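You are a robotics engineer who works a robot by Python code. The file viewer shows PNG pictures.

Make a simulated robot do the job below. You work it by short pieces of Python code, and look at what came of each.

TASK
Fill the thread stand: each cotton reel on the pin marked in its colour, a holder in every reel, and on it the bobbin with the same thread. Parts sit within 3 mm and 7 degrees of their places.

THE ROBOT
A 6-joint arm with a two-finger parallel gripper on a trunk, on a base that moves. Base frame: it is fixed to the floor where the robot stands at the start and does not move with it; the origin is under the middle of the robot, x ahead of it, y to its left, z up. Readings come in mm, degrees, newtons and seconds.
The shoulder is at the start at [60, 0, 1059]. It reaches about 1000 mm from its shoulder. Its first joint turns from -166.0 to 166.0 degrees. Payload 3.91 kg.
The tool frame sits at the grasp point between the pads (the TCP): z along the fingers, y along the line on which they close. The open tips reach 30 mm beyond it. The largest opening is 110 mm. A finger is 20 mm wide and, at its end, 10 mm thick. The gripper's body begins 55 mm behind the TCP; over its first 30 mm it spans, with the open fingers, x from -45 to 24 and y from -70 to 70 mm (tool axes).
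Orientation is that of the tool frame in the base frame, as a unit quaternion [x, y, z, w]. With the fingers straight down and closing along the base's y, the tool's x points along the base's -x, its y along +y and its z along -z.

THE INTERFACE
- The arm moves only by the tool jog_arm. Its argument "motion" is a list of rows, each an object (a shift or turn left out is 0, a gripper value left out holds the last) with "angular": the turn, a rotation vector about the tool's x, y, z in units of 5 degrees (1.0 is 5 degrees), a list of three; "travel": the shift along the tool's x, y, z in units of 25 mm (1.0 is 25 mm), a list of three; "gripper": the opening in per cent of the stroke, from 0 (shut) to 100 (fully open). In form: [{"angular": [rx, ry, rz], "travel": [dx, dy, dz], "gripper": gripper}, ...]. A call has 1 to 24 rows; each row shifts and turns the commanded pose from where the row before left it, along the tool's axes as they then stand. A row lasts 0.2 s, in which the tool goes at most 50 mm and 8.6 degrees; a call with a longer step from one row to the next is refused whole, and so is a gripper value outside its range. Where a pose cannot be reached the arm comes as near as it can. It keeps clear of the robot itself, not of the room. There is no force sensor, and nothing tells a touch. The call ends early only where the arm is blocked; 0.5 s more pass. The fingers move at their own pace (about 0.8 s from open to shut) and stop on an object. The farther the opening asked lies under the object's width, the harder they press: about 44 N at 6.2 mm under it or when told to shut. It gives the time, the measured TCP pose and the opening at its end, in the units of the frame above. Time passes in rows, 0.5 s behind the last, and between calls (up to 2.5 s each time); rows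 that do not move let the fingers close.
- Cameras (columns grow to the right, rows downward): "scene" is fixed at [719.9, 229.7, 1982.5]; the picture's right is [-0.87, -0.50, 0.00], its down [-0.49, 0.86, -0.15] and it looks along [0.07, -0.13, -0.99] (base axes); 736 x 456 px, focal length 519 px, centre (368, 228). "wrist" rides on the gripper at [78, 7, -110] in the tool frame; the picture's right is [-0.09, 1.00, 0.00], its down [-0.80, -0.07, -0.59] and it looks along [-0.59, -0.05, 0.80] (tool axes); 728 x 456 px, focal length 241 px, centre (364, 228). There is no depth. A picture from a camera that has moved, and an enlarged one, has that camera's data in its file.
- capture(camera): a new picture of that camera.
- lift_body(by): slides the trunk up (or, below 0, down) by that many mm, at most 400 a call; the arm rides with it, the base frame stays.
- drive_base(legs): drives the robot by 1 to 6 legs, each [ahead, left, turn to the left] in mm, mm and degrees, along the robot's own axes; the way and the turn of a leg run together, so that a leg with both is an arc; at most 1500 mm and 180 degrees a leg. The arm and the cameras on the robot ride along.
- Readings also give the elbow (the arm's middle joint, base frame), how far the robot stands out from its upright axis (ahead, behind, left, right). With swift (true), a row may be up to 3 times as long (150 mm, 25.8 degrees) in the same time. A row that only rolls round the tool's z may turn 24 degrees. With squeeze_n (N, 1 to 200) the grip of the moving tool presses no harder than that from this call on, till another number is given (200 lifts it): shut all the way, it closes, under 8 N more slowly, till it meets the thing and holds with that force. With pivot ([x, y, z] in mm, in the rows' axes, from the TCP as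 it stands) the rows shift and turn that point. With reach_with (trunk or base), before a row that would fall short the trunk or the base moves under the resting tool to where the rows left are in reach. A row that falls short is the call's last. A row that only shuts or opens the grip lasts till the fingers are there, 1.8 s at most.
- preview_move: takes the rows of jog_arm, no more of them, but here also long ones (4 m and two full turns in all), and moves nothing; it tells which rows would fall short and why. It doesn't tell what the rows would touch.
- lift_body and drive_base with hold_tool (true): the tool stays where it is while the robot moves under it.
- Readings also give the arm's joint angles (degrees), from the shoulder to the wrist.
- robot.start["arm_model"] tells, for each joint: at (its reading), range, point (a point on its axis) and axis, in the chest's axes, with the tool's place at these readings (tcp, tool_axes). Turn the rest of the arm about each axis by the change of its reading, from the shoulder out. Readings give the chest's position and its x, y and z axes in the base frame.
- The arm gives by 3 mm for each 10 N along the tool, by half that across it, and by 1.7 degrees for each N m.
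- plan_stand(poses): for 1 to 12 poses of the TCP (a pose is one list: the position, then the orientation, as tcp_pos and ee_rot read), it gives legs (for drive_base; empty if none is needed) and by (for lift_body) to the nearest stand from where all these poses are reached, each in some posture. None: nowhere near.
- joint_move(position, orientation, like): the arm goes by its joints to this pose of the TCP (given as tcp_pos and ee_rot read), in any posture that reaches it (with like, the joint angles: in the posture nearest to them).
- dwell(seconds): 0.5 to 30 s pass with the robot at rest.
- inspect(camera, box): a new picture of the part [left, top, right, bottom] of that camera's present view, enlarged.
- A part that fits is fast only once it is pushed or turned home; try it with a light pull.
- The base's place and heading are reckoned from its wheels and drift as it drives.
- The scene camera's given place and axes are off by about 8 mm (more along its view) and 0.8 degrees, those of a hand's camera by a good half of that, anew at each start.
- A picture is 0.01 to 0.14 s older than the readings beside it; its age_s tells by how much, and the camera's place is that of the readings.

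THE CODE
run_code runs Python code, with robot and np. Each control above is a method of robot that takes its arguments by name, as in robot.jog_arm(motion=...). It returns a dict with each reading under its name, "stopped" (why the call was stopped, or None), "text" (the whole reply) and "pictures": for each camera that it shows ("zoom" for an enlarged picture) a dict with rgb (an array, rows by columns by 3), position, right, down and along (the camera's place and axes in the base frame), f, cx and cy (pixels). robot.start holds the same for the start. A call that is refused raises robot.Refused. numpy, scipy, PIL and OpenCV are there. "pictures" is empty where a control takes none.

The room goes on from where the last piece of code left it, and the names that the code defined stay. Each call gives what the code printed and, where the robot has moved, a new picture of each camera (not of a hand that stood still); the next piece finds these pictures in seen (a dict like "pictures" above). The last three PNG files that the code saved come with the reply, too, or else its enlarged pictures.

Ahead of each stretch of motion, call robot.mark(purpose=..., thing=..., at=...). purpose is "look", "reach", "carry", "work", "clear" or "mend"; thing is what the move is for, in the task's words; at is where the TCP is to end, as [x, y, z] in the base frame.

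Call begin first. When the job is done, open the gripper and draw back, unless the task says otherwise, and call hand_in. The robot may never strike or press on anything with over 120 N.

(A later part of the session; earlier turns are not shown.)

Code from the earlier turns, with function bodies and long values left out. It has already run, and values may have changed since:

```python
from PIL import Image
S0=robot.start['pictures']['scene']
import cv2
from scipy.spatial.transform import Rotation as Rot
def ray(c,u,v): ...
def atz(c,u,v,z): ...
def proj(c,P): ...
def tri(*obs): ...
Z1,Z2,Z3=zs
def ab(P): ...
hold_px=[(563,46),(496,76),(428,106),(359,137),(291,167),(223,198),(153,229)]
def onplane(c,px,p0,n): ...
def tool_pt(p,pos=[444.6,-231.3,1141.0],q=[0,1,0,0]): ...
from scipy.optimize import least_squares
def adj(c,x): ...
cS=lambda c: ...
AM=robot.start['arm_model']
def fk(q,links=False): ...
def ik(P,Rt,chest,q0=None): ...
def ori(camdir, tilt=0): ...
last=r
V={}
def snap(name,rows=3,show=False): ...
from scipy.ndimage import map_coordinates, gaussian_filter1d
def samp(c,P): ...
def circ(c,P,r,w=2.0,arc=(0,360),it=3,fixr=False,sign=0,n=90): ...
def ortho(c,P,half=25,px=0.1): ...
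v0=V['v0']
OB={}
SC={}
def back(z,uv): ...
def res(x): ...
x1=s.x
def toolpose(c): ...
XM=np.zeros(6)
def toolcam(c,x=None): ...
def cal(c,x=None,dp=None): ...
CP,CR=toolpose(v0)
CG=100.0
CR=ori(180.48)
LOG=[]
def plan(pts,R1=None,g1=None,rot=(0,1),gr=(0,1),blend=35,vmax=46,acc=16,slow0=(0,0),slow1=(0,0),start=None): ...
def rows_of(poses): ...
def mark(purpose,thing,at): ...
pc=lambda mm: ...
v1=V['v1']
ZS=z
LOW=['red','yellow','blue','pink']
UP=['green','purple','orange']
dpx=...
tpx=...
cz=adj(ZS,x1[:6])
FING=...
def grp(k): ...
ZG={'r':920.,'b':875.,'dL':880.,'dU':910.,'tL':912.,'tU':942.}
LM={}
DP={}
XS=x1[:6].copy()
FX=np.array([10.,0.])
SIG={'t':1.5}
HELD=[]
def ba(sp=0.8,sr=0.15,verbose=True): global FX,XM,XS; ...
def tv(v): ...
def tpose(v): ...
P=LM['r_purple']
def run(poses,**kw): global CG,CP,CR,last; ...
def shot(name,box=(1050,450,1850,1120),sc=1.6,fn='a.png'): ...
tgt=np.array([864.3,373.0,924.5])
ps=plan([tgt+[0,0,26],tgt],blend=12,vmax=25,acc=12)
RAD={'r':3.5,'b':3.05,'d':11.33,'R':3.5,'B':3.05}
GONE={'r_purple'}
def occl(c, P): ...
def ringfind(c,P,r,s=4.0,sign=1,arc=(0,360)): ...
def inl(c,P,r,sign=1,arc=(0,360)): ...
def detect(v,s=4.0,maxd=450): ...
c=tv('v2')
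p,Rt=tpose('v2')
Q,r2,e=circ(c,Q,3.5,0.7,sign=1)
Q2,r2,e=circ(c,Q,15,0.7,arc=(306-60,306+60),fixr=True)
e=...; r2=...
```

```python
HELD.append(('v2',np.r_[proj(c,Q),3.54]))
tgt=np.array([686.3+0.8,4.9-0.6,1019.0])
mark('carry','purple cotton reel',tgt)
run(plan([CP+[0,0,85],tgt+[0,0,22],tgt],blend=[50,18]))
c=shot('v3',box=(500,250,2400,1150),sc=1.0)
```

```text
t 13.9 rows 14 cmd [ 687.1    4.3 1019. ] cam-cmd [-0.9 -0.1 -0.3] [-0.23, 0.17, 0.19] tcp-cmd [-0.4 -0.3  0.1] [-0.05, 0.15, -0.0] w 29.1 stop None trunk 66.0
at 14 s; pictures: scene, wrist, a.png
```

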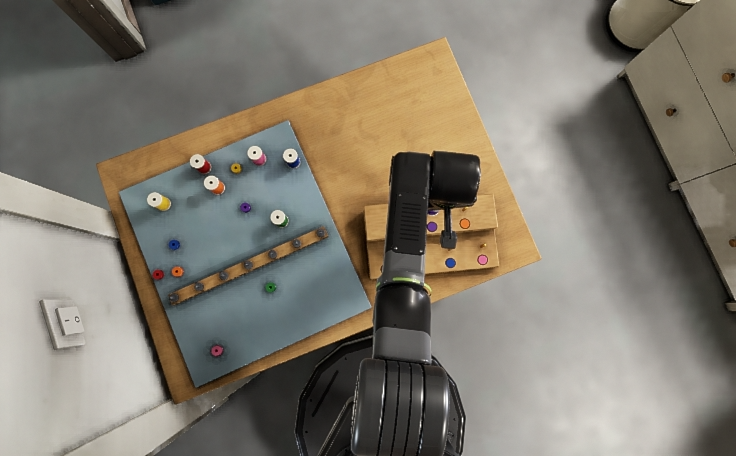

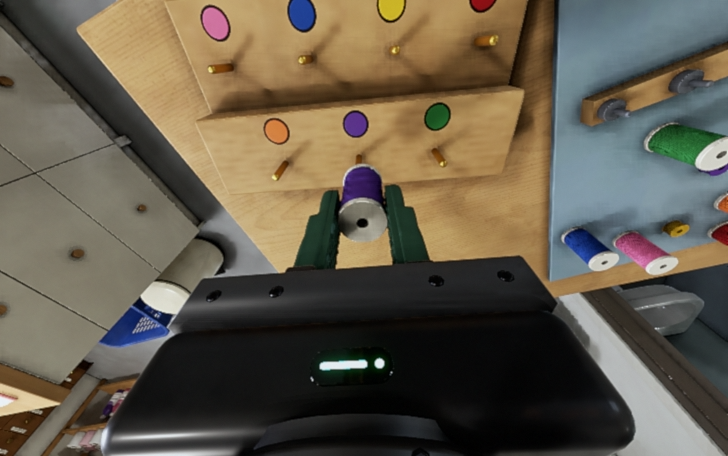

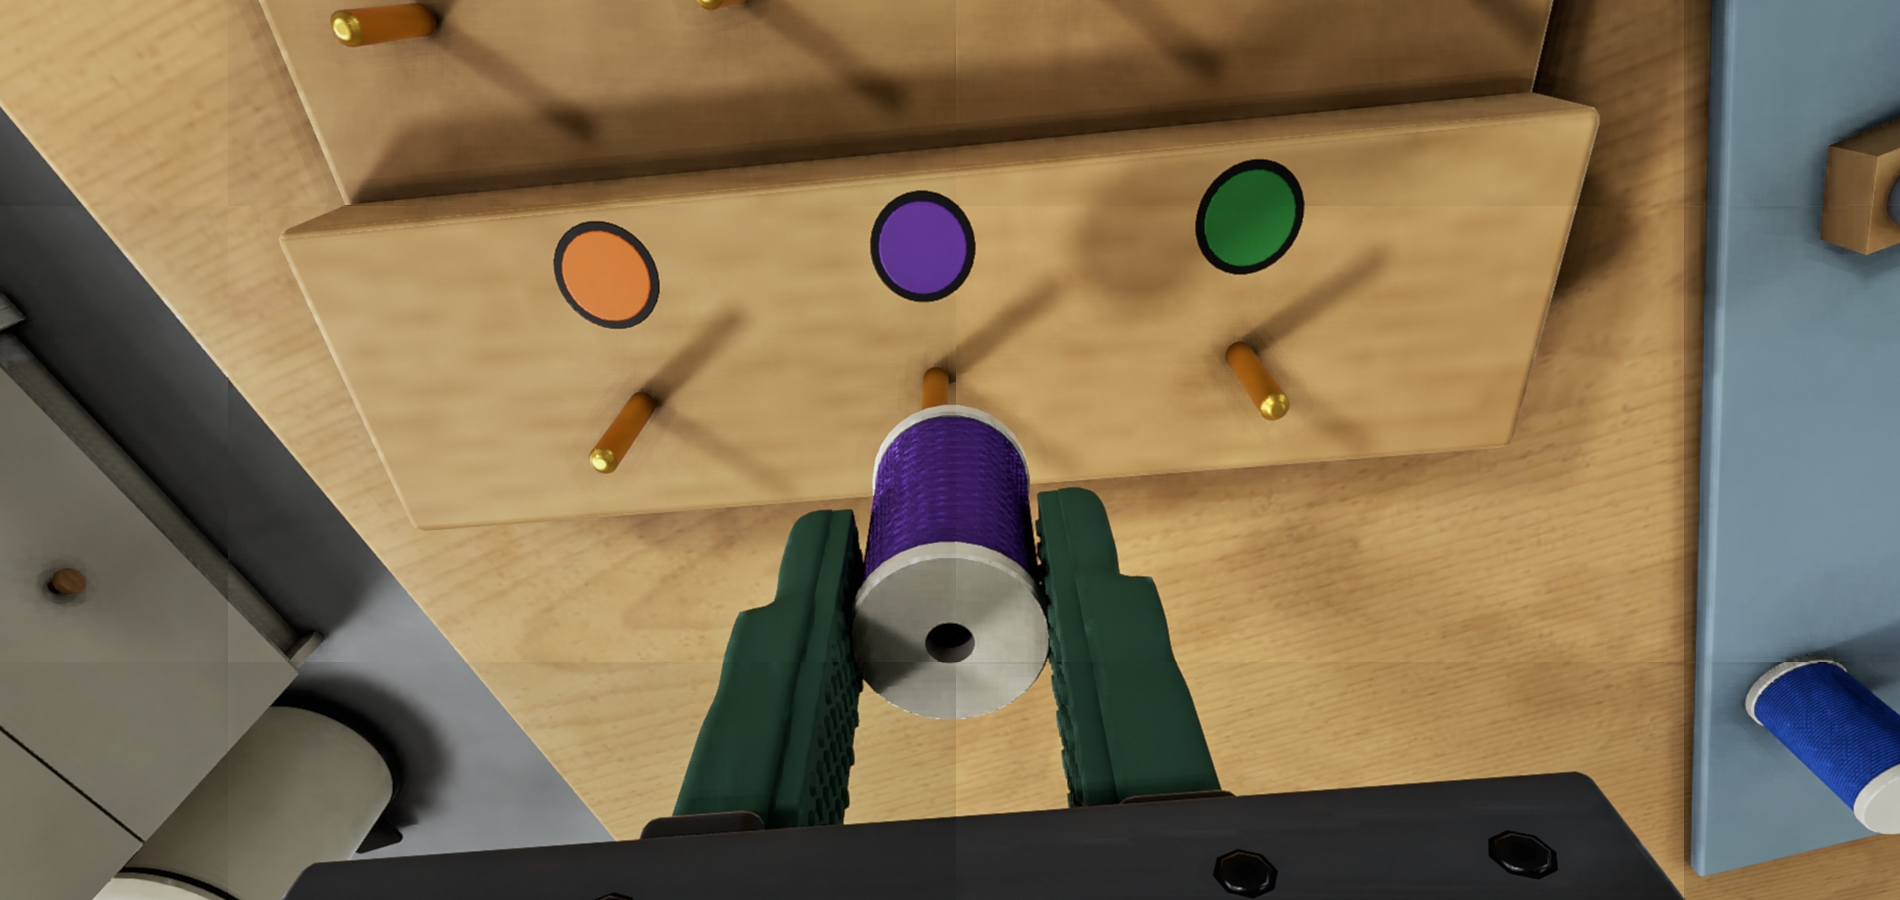

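```python
detect('v3',s=5);ba()
c=tv('v3')
def azi(c,P): d=c['position']-P;return np.degrees(np.arctan2(d[1],d[0]))
def satimg(c):
    d=dict(c);f=c['rgb'].astype(np.float32);s=np.clip((f[...,2]+5)/(f[...,0]+5)*300,0,255).astype(np.uint8);d['rgb']=np.dstack([s,s,s]);return d
cs=satimg(c)
sdir=LM['d_red']-LM['d_pink'];sdir/=np.linalg.norm(sdir);snor=np.array([sdir[1],-sdir[0],0]);print(np.degrees(np.arctan2(sdir[1],sdir[0])))
tiles=[]
for k in LOW+UP:
    P=LM['d_'+k]+snor*28.5;a=azi(c,P)
    Q,_=ringfind(cs,P,2.8,2.0,arc=(a-90,a+90));Q,r2,e=circ(cs,Q,2.8,0.6,arc=(a-85,a+85),sign=1)
    Q1,_,e=circ(cs,Q,2.75,0.6,arc=(a-85,a+85),sign=1,fixr=True)
    d=Q1-LM['d_'+k];print(k,Q,round(r2,2),Q1,round(e,2),'off',round(d@sdir,2),round(d@snor,2))
    uv=proj(c,Q1+[0,0,16]);x,y=int(uv[0])-75,int(uv[1])-75
    im=cv2.resize(c['rgb'][y:y+150,x:x+150],None,fx=3,fy=3,interpolation=cv2.INTER_CUBIC);th=np.linspace(0,2*np.pi,24)
    for h,rr in((0,2.75),(31,2.75),(33,1.4)):
        for q in (proj(c,Q1+np.stack([rr*np.cos(th),rr*np.sin(th),0*th+h],1))-[x,y])*3: cv2.circle(im,(int(q[0]),int(q[1])),1,(0,0,255),-1)
    tiles.append(im)
Image.fromarray(np.vstack([np.hstack(tiles[:4]),np.hstack(tiles[4:]+[tiles[0]*0])])).save('a.png')
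```

```text
v3 d_green(-4.6,-0.8 r11.24) d_orange(-3.6,-0.2 r11.29) d_pink(-3.1,-0.5 r11.30) d_purple(-4.0,-0.5 r11.25)
cost 9.0 XM [2.45, 1.73, -2.7, -0.19, 0.23, 0.63] sd [0.76, 0.39, 1.19, 0.1, 0.13, 0.15] FX [9.4 0.3]
{'b': (878.35, 1.46), 'dL': (880.75, 1.45), 'dU': (910.61, 1.44), 'r': (922.01, 1.39), 'tL': (913.49, 1.43), 'tU': (907.06, nan)}
v0 dp [-0.77, -0.37, 0.33, 0.0, -0.03, 0.01] n 10 rms 0.17 worst b_purple 0.3
v1 dp [0.4, 0.52, -0.86, 0.08, -0.0, -0.03] n 14 rms 0.17 worst t_yellow 0.4
v2 dp [-0.33, -0.35, -0.4, -0.04, 0.04, -0.02] n 5 rms 0.05 worst b_red 0.1
v3 dp [0.66, 0.2, 0.9, 0.03, -0.01, -0.05] n 4 rms 0.1 worst d_green 0.2
scene rms 0.03 r_purple 0.09
35.34363592252767
red [723.5 128.2 880.8] 3.13 [723.1 127.9 880.8] 0.08 off -0.16 28.94
yellow [666.3  87.5 880.8] 3.23 [665.8  87.3 880.8] 0.06 off -0.41 28.98
blue [609.5  47.3 880.8] 2.68 [609.4  47.2 880.8] 0.1 off 0.46 28.96
pink [551.7   6.2 880.8] 2.95 [552.    6.4 880.8] 0.1 off 0.17 29.07
green [740.1  44.  910.6] 2.97 [739.8  44.1 910.6] 0.04 off -0.01 28.97
purple [683.2   3.2 910.6] 3.29 [682.7   3.6 910.6] 0.05 off 0.01 28.96
orange [625.7 -37.1 910.6] 2.87 [625.7 -37.  910.6] 0.05 off 0.08 29.0
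at 14 s; pictures: a.png
```

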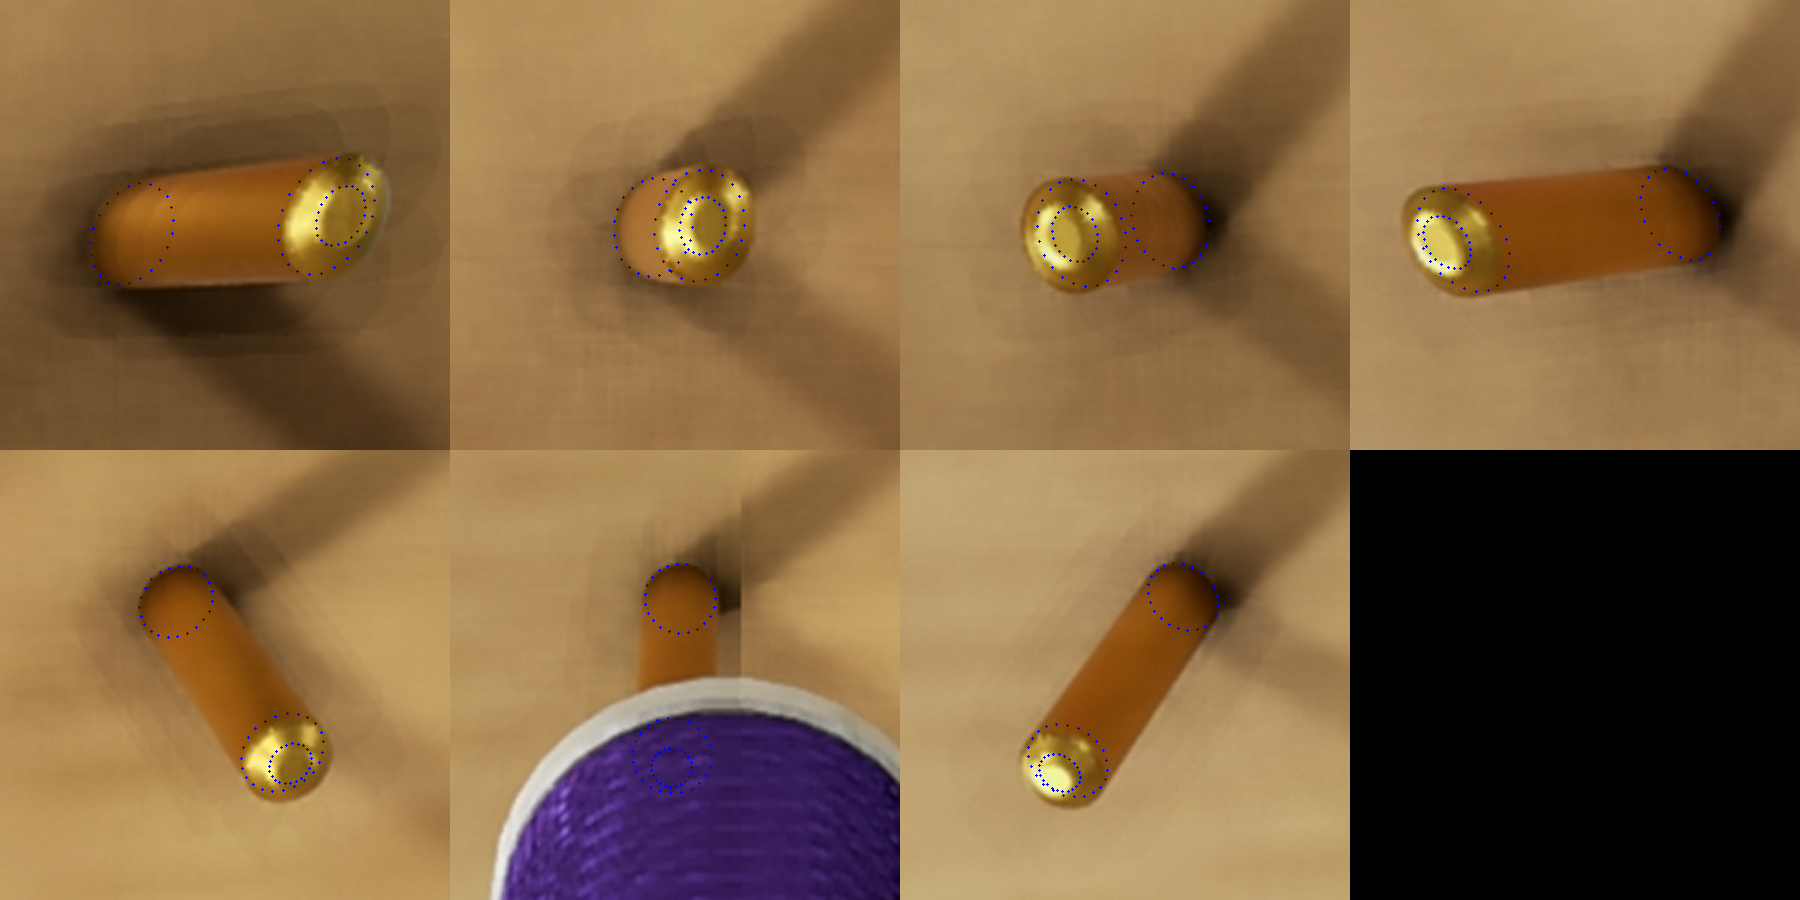

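```python
c=tv('v3')
for k,p in {'red':(345,217),'yellow':(258,225),'blue':(172,235),'pink':(92,242),'green':(291,315),'orange':(157,328)}.items():
    P=LM['d_'+k]+snor*28.5;a=azi(c,P)
    Q,_=ringfind(cs,P,2.8,2.0,arc=(a-90,a+90));Q,r2,e=circ(cs,Q,2.8,0.6,arc=(a-85,a+85),sign=1);Q1,_,e=circ(cs,Q,2.75,0.6,arc=(a-85,a+85),sign=1,fixr=True)
    uv=proj(c,Q1+[0,0,16]);OB['v3','t_'+k]=np.array([int(uv[0])-75,int(uv[1])-75])+(np.array(p)+.5)/3
ZG['tU']=944.;LM.pop('t_green');LM.pop('t_orange');LM.pop('t_purple')
detect('v3',s=5,maxd=600);ba()
def frame():
    global sdir,snor,PIN
    sdir=(LM['d_red']-LM['d_pink'])+(LM['d_green']-LM['d_orange']);sdir/=np.linalg.norm(sdir);snor=np.array([sdir[1],-sdir[0],0])
    PIN={k:LM['d_'+k]+snor*29.0 for k in LOW+UP}
frame()
for k in PIN: print(k,PIN[k],np.round(LM['t_'+k]-PIN[k],2).tolist())
def reel_in_hand(v,zt_,H=55.0):
    # circles are fitted in a frame fixed to the tool, turned so that z is up
    t=toolcam(V[v]);F=np.diag([1,-1,-1.]);t=dict(t)
    for k in('position','right','down','along'): t[k]=F@t[k]
    Q,_=ringfind(t,np.array([0,0,-zt_]),3.6,4);Q,r2,e=circ(t,Q,3.6,0.7,sign=1)
    Qr,rr,er=circ(t,Q,15,0.7,arc=(180-75,180+75))
    Qr1,_,er=circ(t,Q,15,0.7,arc=(180-75,180+75),fixr=True)
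    B,_=ringfind(t,Q-[0,0,H],15,2.5,sign=-1,arc=(-70,70))
    B,_,eb=circ(t,B,15,0.6,arc=(-80,80),fixr=True,sign=-1);B2,rb,eb2=circ(t,B,15,0.5,arc=(-85,85),sign=-1)
    print(v,'top',np.round(F@Q,2).tolist(),'r',round(r2,2),'rim',np.round(F@Qr1,2).tolist(),round(rr,2),'bottom',np.round(F@B,2).tolist(),round(eb,2),'free r',round(rb,2),np.round(F@B2,2).tolist())
    return F@Q,F@B
zt_=tpose('v2')[0][2]-ZG['r'];print(zt_)
reel_in_hand('v2',zt_);T,B=reel_in_hand('v3',zt_)
p,Rt=tpose('v3');print('bottom',p+Rt@B,'top',p+Rt@T,'pin',PIN['purple'],'true-cmd',p-CP)
```

```text
v3 b_yellow(-1.4,0.1 r3.03) d_green(-0.0,-0.0 r11.38) d_orange(0.0,0.0 r11.41) d_pink(0.0,0.0 r11.42) d_purple(-0.0,-0.0 r11.38) r_blue(-1.2,-0.1 r3.49) r_green(-0.9,-0.4 r3.55) r_pink(-1.7,-0.1 r3.51)
cost 11.2 XM [2.63, 1.66, -2.76, -0.21, 0.19, 0.61] sd [0.72, 0.37, 1.19, 0.09, 0.1, 0.14] FX [9.5 0.4]
{'b': (878.43, 1.44), 'dL': (880.86, 1.44), 'dU': (910.78, 1.41), 'r': (921.89, 1.38), 'tL': (913.68, 1.41), 'tU': (943.9, 1.59)}
v0 dp [-0.79, -0.45, 0.32, 0.01, -0.02, 0.01] n 10 rms 0.2 worst r_orange 0.3
v1 dp [0.4, 0.57, -0.88, 0.08, 0.02, -0.02] n 14 rms 0.23 worst t_yellow 0.5
v2 dp [-0.3, -0.34, -0.41, -0.03, 0.07, -0.01] n 5 rms 0.05 worst b_red 0.1
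v3 dp [0.66, 0.23, 0.95, 0.01, -0.06, -0.05] n 14 rms 0.53 worst t_orange 1.1
scene rms 0.04 r_purple 0.09
red [723.4 128.  880.9] [0.09, 0.15, 32.82]
yellow [666.3  87.4 880.9] [-0.05, 0.07, 32.82]
blue [609.2  46.9 880.9] [0.04, 0.11, 32.82]
pink [552.1   6.4 880.9] [-0.14, -0.04, 32.82]
green [740.   44.1 910.8] [0.15, 0.1, 33.12]
purple [682.9   3.6 910.8] [0.13, 0.12, 33.12]
orange [625.8 -37.  910.8] [0.02, -0.07, 33.12]
3.5903690331628013
v2 top [-0.41, -0.02, 3.59] r 3.63 rim [0.06, 0.0, 3.59] 14.85 bottom [-0.32, 0.17, 58.59] 0.03 free r 15.1 [-0.44, 0.16, 58.59]
v3 top [-0.45, -0.03, 3.59] r 3.63 rim [0.13, 0.08, 3.59] 14.5 bottom [-0.34, 0.13, 58.59] 0.03 free r 15.1 [-0.46, 0.13, 58.59]
bottom [687.    4.  961.1] top [ 687.1    4.1 1016.1] pin [682.9   3.6 910.8] true-cmd [-0.3  0.2  0.7]
at 14 s; pictures: none, as the robot has not moved
```

```python
pin=PIN['purple']+[0.08,0.08,0]
d=np.r_[pin[:2]-(p+Rt@B)[:2],-14.0]
mark('carry','purple cotton reel',CP+d)
run(plan([CP+d],vmax=12,acc=8))
c=shot('v4');detect('v4');ba(verbose=2);frame()
T,B=reel_in_hand('v4',zt_)
p,Rt=tpose('v4');print('bottom',np.round(p+Rt@B,2).tolist(),'top',p+Rt@T,'pin',np.round(PIN['purple'],2).tolist(),'true-cmd',p-CP)
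```

```text
t 14.9 rows 3 cmd [ 683.     3.9 1005. ] cam-cmd [-0.6  2.8  0.2] [-0.09, 0.16, 0.13] tcp-cmd [-0.8 -0.2  0.7] [0.1, 0.2, 0.36] w 29.1 stop None trunk 66.0
v4 d_green(-0.1,1.8 r11.37) d_orange(0.1,1.9 r11.40) d_pink(0.2,1.9 r11.40) d_purple(0.0,1.8 r11.37) r_blue(-0.9,1.7 r3.50)
cost 12.4 XM [2.62, 1.69, -2.71, -0.22, 0.18, 0.65] sd [0.71, 0.34, 1.18, 0.08, 0.1, 0.12] FX [9.5 0.3]
{'b': (878.75, 1.41), 'dL': (881.15, 1.4), 'dU': (911.02, 1.38), 'r': (922.13, 1.36), 'tL': (913.92, 1.38), 'tU': (944.07, 1.56)}
v3 dp [0.71, 1.0, 0.79, 0.03, -0.05, -0.06] n 14 rms 0.53 worst t_blue 1.1
v4 dp [-0.07, -0.86, 0.24, -0.04, -0.03, 0.01] n 5 rms 0.04 worst d_green 0.1
scene rms 0.04 r_purple 0.09
v4 top [-0.44, -0.03, 3.59] r 3.63 rim [0.07, 0.04, 3.59] 14.46 bottom [-0.36, 0.14, 58.59] 0.03 free r 15.09 [-0.47, 0.15, 58.59]
bottom [682.53, 5.46, 946.84] top [ 682.6    5.4 1001.8] pin [682.9, 4.43, 911.02] true-cmd [-0.7  1.9  0.4]
at 15 s; pictures: scene, wrist, a.png
```

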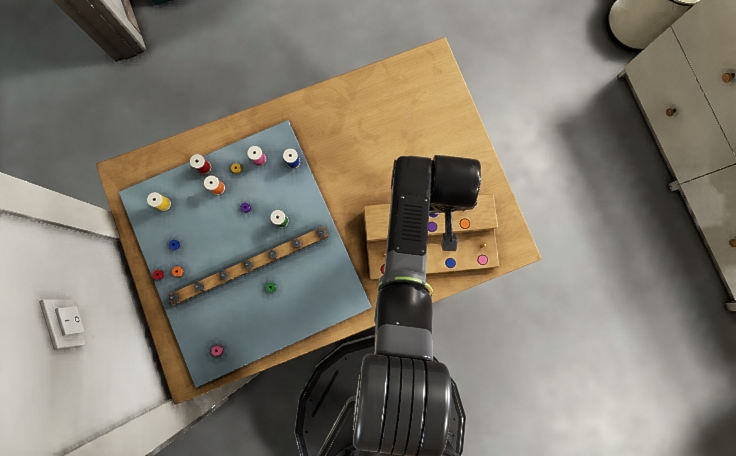

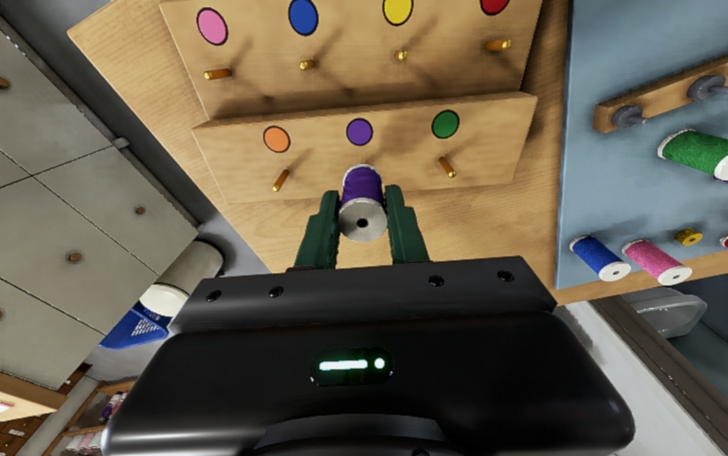

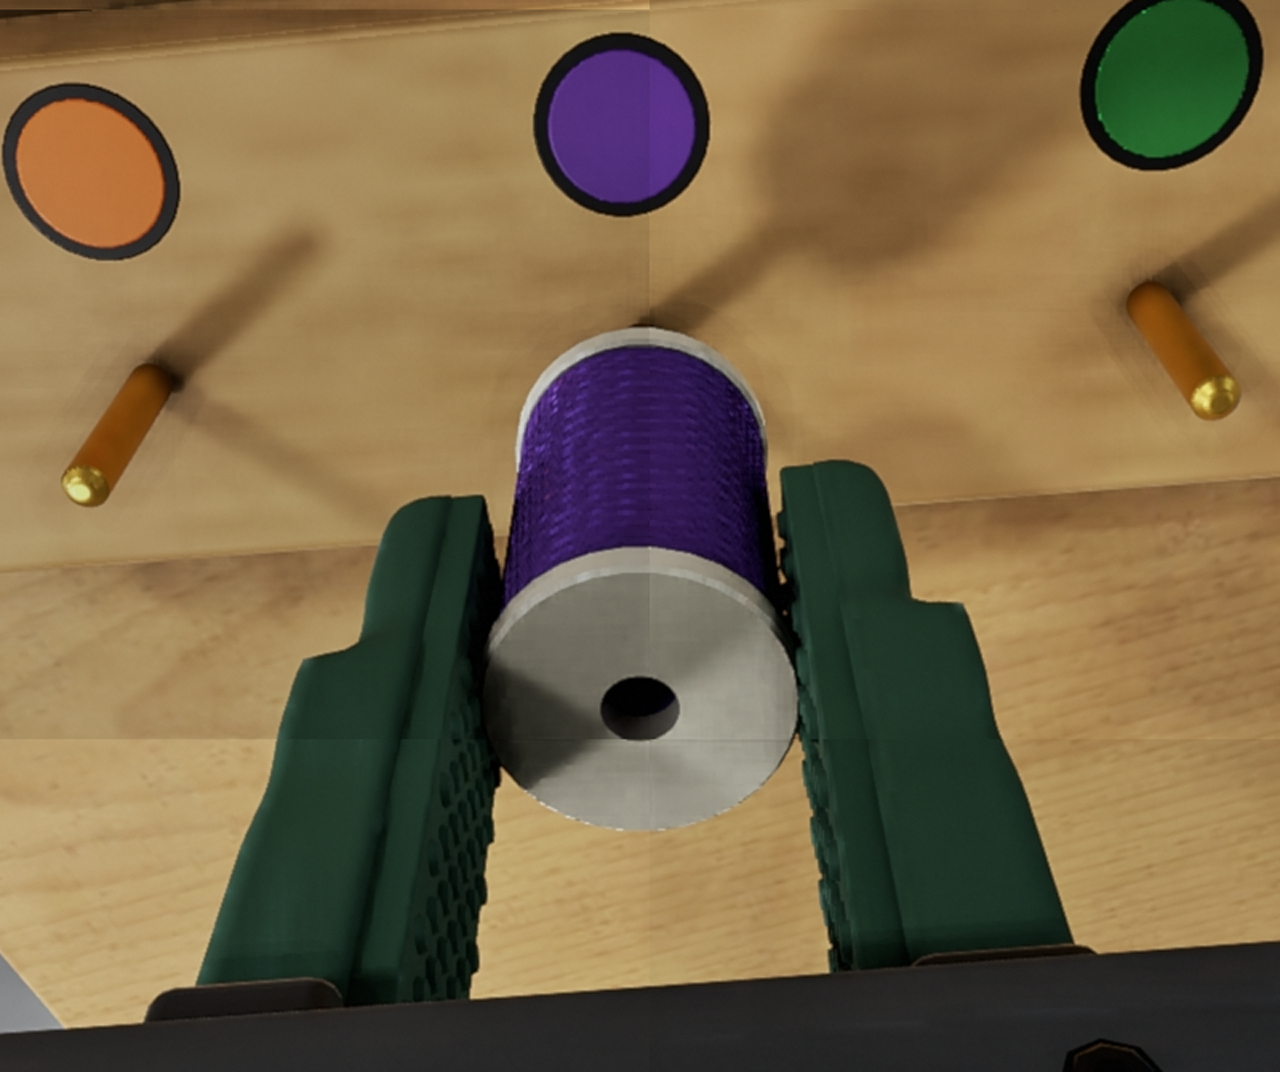

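```python
e=PIN['purple']+[0.08,0.08,0]-(p+Rt@B);e[2]=0
A=CP+e*0.9
mark('carry','purple cotton reel',A+[0,0,-35.6])
run(plan([A+[0,0,-1.5],A+[0,0,-11]],blend=1,vmax=5,acc=5))
c=shot('v5');detect('v5');ba(verbose=2);frame()
T,B=reel_in_hand('v5',zt_)
p,Rt=tpose('v5');print('bottom',np.round(p+Rt@B,2).tolist(),'top',p+Rt@T,'pin',np.round(PIN['purple'],2).tolist(),'true-cmd',p-CP)
```

```text
t 15.8 rows 3 cmd [683.4   3.  994. ] cam-cmd [0.7 0.6 1.4] [-0.13, 0.21, 0.05] tcp-cmd [-0.7 -0.5  0.6] [0.1, 0.2, 0.36] w 29.1 stop None trunk 66.0
v5 d_green(1.5,-0.3 r11.37) d_orange(1.4,-0.1 r11.41) d_pink(1.3,0.0 r11.41) d_purple(1.5,-0.2 r11.37) r_blue(0.6,-0.7 r3.47)
cost 13.9 XM [2.64, 1.56, -2.66, -0.23, 0.17, 0.58] sd [0.7, 0.33, 1.17, 0.08, 0.09, 0.12] FX [9.5 0.3]
{'b': (878.77, 1.39), 'dL': (881.2, 1.38), 'dU': (911.06, 1.35), 'r': (922.14, 1.34), 'tL': (913.95, 1.35), 'tU': (944.11, 1.54)}
v4 dp [0.42, -0.95, 0.22, -0.04, -0.02, -0.0] n 5 rms 0.03 worst d_green 0.1
v5 dp [-1.02, 0.13, 0.02, -0.0, -0.06, 0.09] n 5 rms 0.06 worst d_orange 0.1
scene rms 0.04 r_purple 0.09
v5 top [-0.43, -0.03, 3.59] r 3.63 rim [0.06, 0.01, 3.59] 14.53 bottom [-0.38, 0.13, 58.59] 0.03 free r 15.09 [-0.48, 0.14, 58.59]
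bottom [683.27, 3.38, 936.84] top [683.3   3.4 991.8] pin [683.39, 4.34, 911.06] true-cmd [-0.3  0.7  1.4]
at 16 s; pictures: scene, wrist, a.png
```

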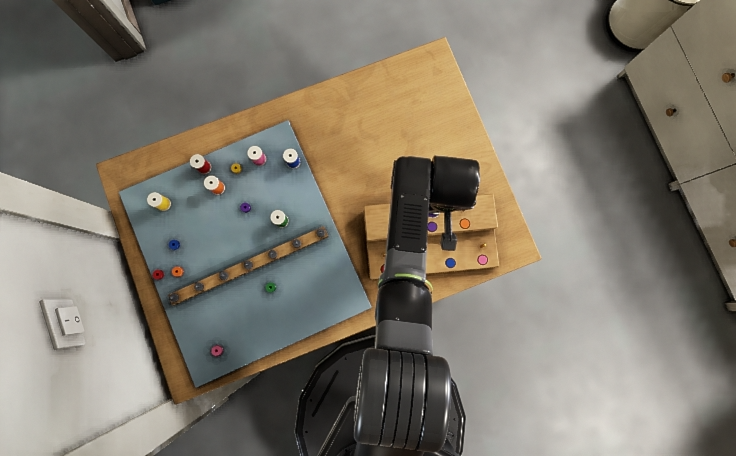

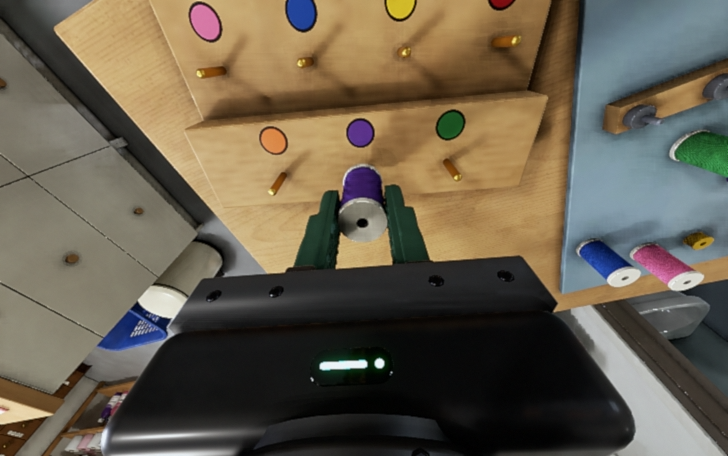

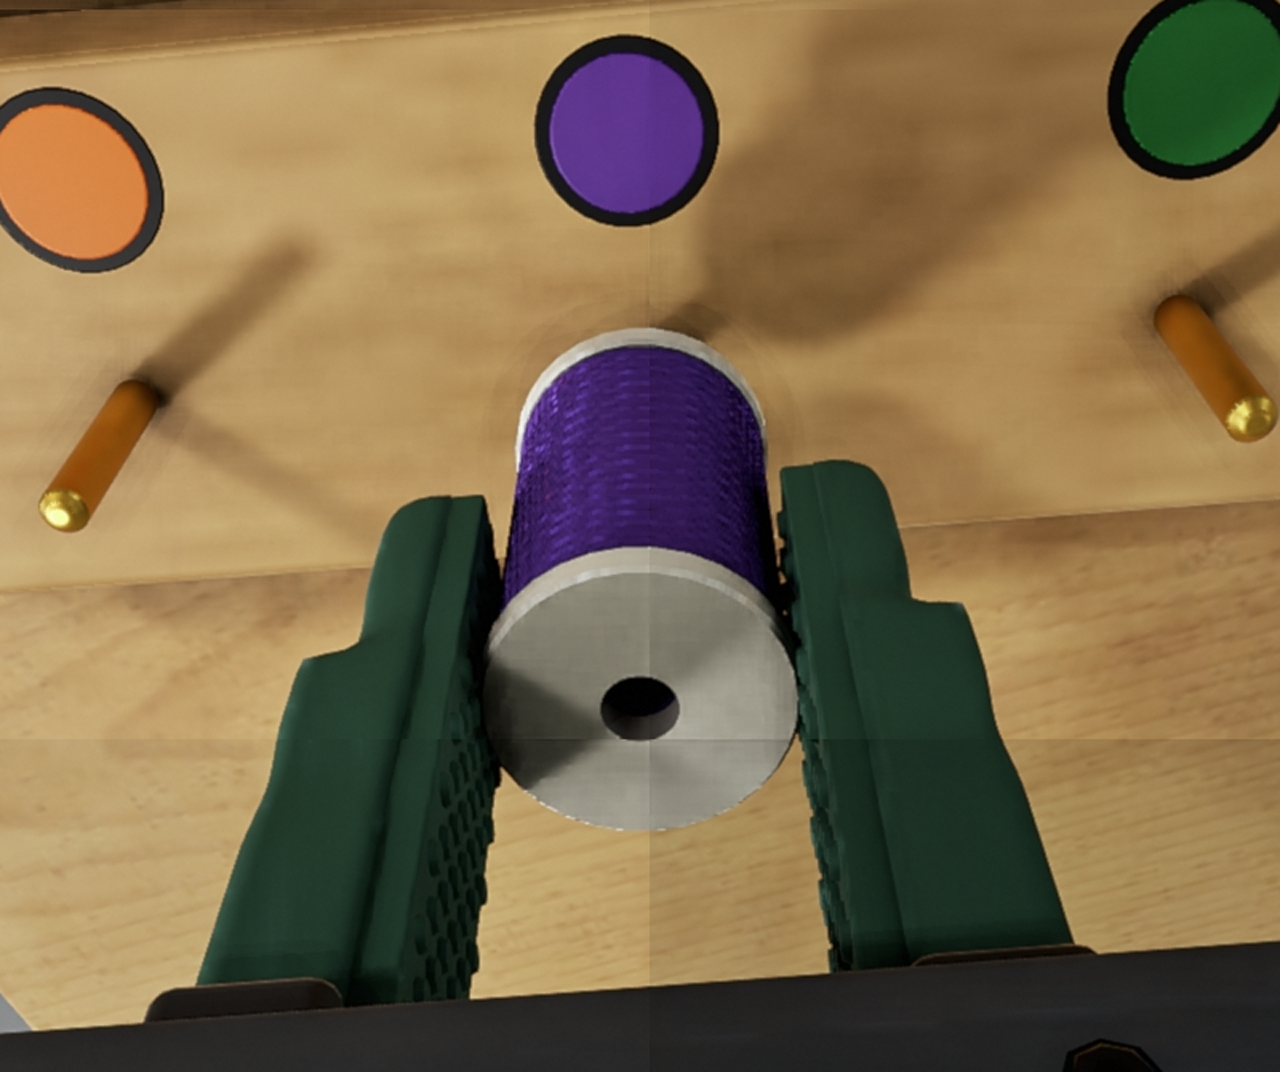

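```python
for v in V:
    if 'cmd' in V[v]: print(v,'true-cmd',np.round(tpose(v)[0]-V[v]['cmd'][0],2).tolist(),np.round(Rot.from_matrix(tpose(v)[1]@V[v]['cmd'][1].T).as_rotvec(degrees=True),2).tolist(),'tcp-cmd',V[v]['tcp']-V[v]['cmd'][0])
cS=lambda c:adj(c,XS)
HOLD=[atz(cS(Z2),v[0]+.5,v[1]+.5,908) for v in hold_px]
tc=[atz(cS(S0),*p,864) for p in [(541,259),(446,38),(97,163),(175,403)]]
u=(tc[3]-tc[0])[:2];u/=np.linalg.norm(u);nb=np.array([u[1],-u[0]]);U=np.r_[u,0];NB=np.r_[nb,0]
STACK={k:33. for k in PIN};HGONE=set()
def obstacles():
    O={k:(P[0],P[1],15.1 if k[0]=='r' else 10.3,P[2]) for k,P in LM.items() if k[0] in 'rb' and k not in GONE}
    for i,P in enumerate(HOLD):
        if i not in HGONE: O['h%d'%i]=(P[0],P[1],9.5,P[2]-16);O['h%dpin'%i]=(P[0],P[1],2.5,P[2])
    for k,P in PIN.items():
        O['s_'+k]=(P[0],P[1],3 if STACK[k]<40 else 15.1,P[2]+min(STACK[k],55))
        if STACK[k]>56: O['s2_'+k]=(P[0],P[1],10.3,P[2]+STACK[k])
    return O
def handpts(w):
    pts=[(x,s*(w/2+y),z) for s in(-1,1) for x in(-10,0,10) for z in np.arange(30,-56,-5) for y in((0,10) if z>12 else (0,17))]
    pts+=[(x,y,z) for x in np.linspace(-45,24,6) for y in np.linspace(-70,70,11) for z in(-55,-85)]
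    pts+=[(x,y,z) for x in(-75,-60) for y in(-25,0,25) for z in(-75,-120)]+[(x,y,z) for x in(60,100) for y in(-15,30) for z in(-90,-130)]
    return np.array(pts,float)
CH=np.array([464.8,550.4,1058.7])
def check(poses,held=None,skip=(),w=None,wall=True):
    O={k:o for k,o in obstacles().items() if k not in skip};A=np.array(list(O.values()));best={};pp,Rp,gp=CP,CR,CG;wa=-1e9;q=np.array(last['joint angles']);zmin=1e9
    for P,Rn,g in poses:
        for t in(0.33,0.66,1):
            L=handpts(w or max(g,gp)*1.1 if False else (w or (gp+(g-gp)*t)*1.1))
            if held is not None: L=np.vstack([L,held])
            X=pp+(P-pp)*t+L@Rn.T
            dr=np.hypot(X[:,None,0]-A[:,0],X[:,None,1]-A[:,1])-A[:,2];dz=X[:,None,2]-A[:,3]
            d=np.where((dr>0)&(dz>0),np.hypot(dr,dz),np.maximum(dr,dz)).min(0)
            for k,x in zip(O,d): best[k]=min(best.get(k,1e9),x)
        if wall and ab(P)[0]>600:
            q,e=ik(P,Rn,CH,q);_,_,Ls=fk(q,True);R5,t5=Ls[3];axw=R5@np.array(AM['axis'][5]);wc=P-Rn[:,2]*205
            s_=axw@U;wa=max(wa,ab(wc)[0]+max(102*s_,-65*s_)+48*np.sqrt(1-s_**2),((X[:,:2]-tc[0][:2])@u).max())
            if e>0.5: print('ik',e)
        pp,Rp,gp=P,Rn,g
    print('clear:',[(k,round(float(x),1)) for k,x in sorted(best.items(),key=lambda t:t[1])[:5]],'wall a',round(wa))
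print('table len',ab(tc[3]),ab(tc[2]))
OFF=np.array([-0.5,0.8,1.0])
A=CP+[0,0.6,-25.4]
G=LM['r_green']+[0,0,3.5]-OFF
ins=plan([A],vmax=12,acc=8,slow1=(4,5))
nxt=plan([A+[0,0,62],G+[0,0,75],G],blend=[28,35],slow1=(25,18),start=(A,CR,pc(44)))
STACK['purple']=55.
check(nxt,w=44)
mark('carry','purple cotton reel',A);run(ins+[(A,CR,pc(44))])
c=shot('v6')
```

```text
v1 true-cmd [-1.07, 0.38, 1.17] [-0.33, -0.0, -0.25] tcp-cmd [-0.1  0.1  0.6]
v2 true-cmd [-0.9, 0.98, 1.1] [-0.25, 0.18, 0.1] tcp-cmd [-1.2 -0.1 -0.7]
v3 true-cmd [0.26, 0.84, 0.52] [-0.2, 0.13, 0.12] tcp-cmd [-0.4 -0.3  0.1]
v4 true-cmd [-0.2, 1.82, 0.42] [-0.13, 0.14, 0.13] tcp-cmd [-0.8 -0.2  0.7]
v5 true-cmd [-0.33, 0.7, 1.43] [-0.13, 0.15, 0.13] tcp-cmd [-0.7 -0.5  0.6]
table len [838.1  -0. ] [838. 551.]
clear: [('s_purple', 6.3), ('r_green', 6.9), ('s_orange', 34.6), ('s_green', 35.4), ('h1', 37.2)] wall a -1000000000
t 17.3 rows 5 cmd [683.4   3.6 968.6] cam-cmd [-0.8 -0.4  1.2] [-0.03, 0.16, 0.14] tcp-cmd [-0.9  0.4  1.4] [0.16, 0.31, 0.36] w 44.2 stop None trunk 66.0
at 17 s; pictures: scene, wrist, a.png
```

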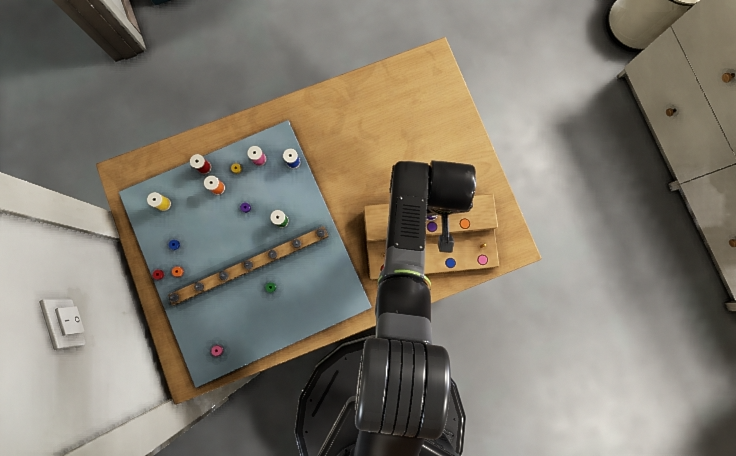

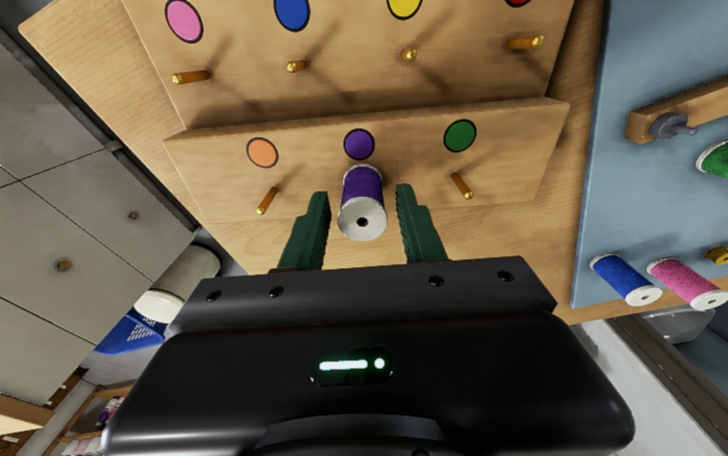

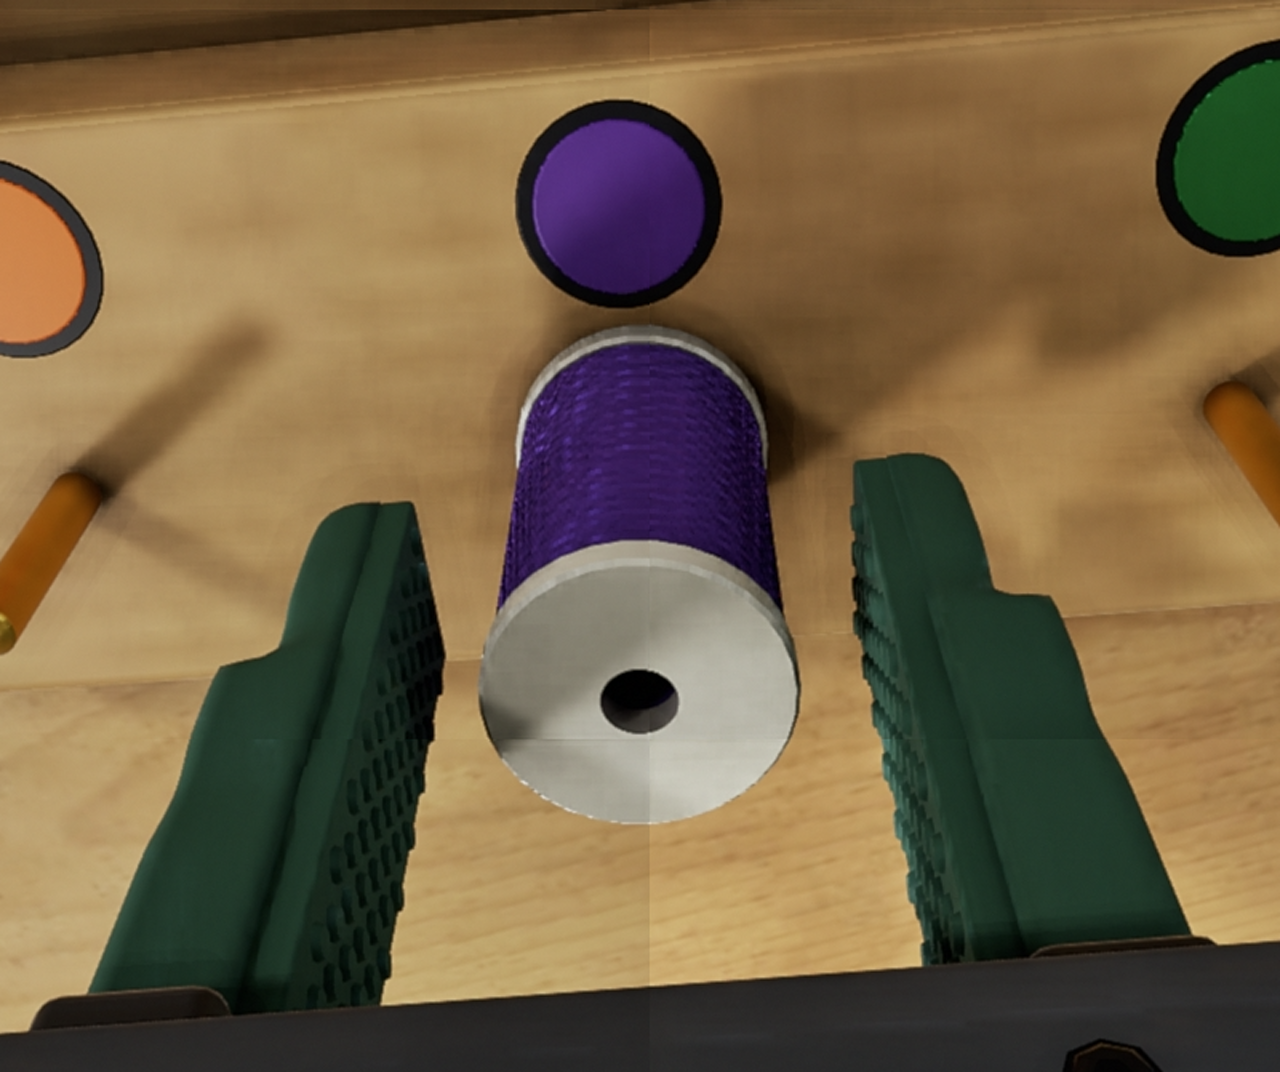

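```python
def placed(k,v):
    c=tv(v);P=PIN[k]+[0,0,55];Q,_=ringfind(c,P,3.6,3);Q,r2,e=circ(c,Q,3.6,0.7,sign=1)
    LM['R_'+k]=Q;ZG.setdefault(grp('R_'+k),Q[2]);OB[v,'R_'+k]=proj(c,Q);STACK[k]=55.
    B,_,eb=circ(c,Q-[0,0,55],15.1,0.9,arc=(azi(c,Q)-75,azi(c,Q)+75),fixr=True,sign=-1)
    print('placed',k,'top-pin',np.round(Q-PIN[k],2).tolist(),'r',round(r2,2),'bottom-pin',np.round(B-PIN[k],2).tolist())
RAD.update(r=3.55,R=3.6)
detect('v6');ba(verbose=1);frame();placed('purple','v6')
def go(poses,marks,**kw):
    # one flowing path; marks: [(first row, purpose, thing, at)]
    for i,(s,pu,th,at) in enumerate(marks):
        e=marks[i+1][0] if i+1<len(marks) else len(poses)
        mark(pu,th,at);run(poses[s:e],**kw)
G=LM['r_green']+[0,0,3.5]-OFF
nxt=plan([CP+[0,0,62],G+[0,0,75],G],blend=[28,35],slow1=(25,18))
check(nxt,w=44)
mark('reach','green cotton reel',G);run(nxt+[(G,CR,0.0)]);GONE.add('r_green')
c=shot('v7');detect('v7');ba(verbose=1);frame()
zt_=tpose('v7')[0][2]-ZG['r'];T,B=reel_in_hand('v7',zt_)
p,Rt=tpose('v7');print('true-cmd',p-CP,'moved',p+Rt@T-LM['r_green'])
```

```text
v6 d_green(-0.5,-1.6 r11.37) d_orange(-0.4,-1.6 r11.39) d_pink(-0.3,-1.6 r11.39) d_purple(-0.5,-1.6 r11.36) r_blue(-0.7,-1.5 r3.52)
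cost 15.3 XM [2.67, 1.55, -2.69, -0.23, 0.17, 0.57] sd [0.7, 0.32, 1.18, 0.08, 0.09, 0.11] FX [9.5 0.3]
{'b': (878.54, 1.39), 'dL': (880.98, 1.37), 'dU': (910.87, 1.34), 'r': (921.95, 1.33), 'tL': (913.76, 1.35), 'tU': (943.95, 1.53)}
v6 dp [0.29, 1.18, 0.09, 0.03, 0.01, -0.01] n 5 rms 0.05 worst d_purple 0.1
scene rms 0.04 r_purple 0.09
placed purple top-pin [-0.41, 0.6, 55.0] r 3.6 bottom-pin [-0.2, 0.34, 0.0]
clear: [('r_green', 6.9), ('s_purple', 6.9), ('s_orange', 33.0), ('s_green', 33.0), ('h1', 37.4)] wall a -1000000000
t 22.1 rows 14 cmd [957.  171.7 924.4] cam-cmd [-0.5  1.1  0.4] [-0.15, 0.01, 0.14] tcp-cmd [-1.9  0.9 -0.3] [0.05, 0.1, 0.15] w 28.9 stop None trunk 66.0
v7 b_purple(-0.2,-0.7 r3.09)
cost 15.6 XM [2.73, 1.58, -2.79, -0.23, 0.17, 0.59] sd [0.7, 0.32, 1.18, 0.08, 0.09, 0.11] FX [9.5 0.4]
{'RU': (970.05, 17252359.8), 'b': (878.68, 1.38), 'dL': (881.12, 1.36), 'dU': (911.02, 1.33), 'r': (922.08, 1.33), 'tL': (913.91, 1.34), 'tU': (944.09, 1.52)}
v7 dp [0.15, 0.46, -0.04, 0.01, -0.0, 0.02] n 1 rms 0.05 worst b_purple 0.1
scene rms 0.04 r_purple 0.09
v7 top [-1.29, 0.04, 2.74] r 3.6 rim [-0.63, 0.04, 2.74] 14.7 bottom [-2.57, -0.24, 57.74] 0.06 free r 15.37 [-3.0, -0.23, 57.74]
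true-cmd [-0.4  1.5  0.4] moved [ 1.  -0.2  0. ]
at 22 s; pictures: scene, wrist, a.png
```

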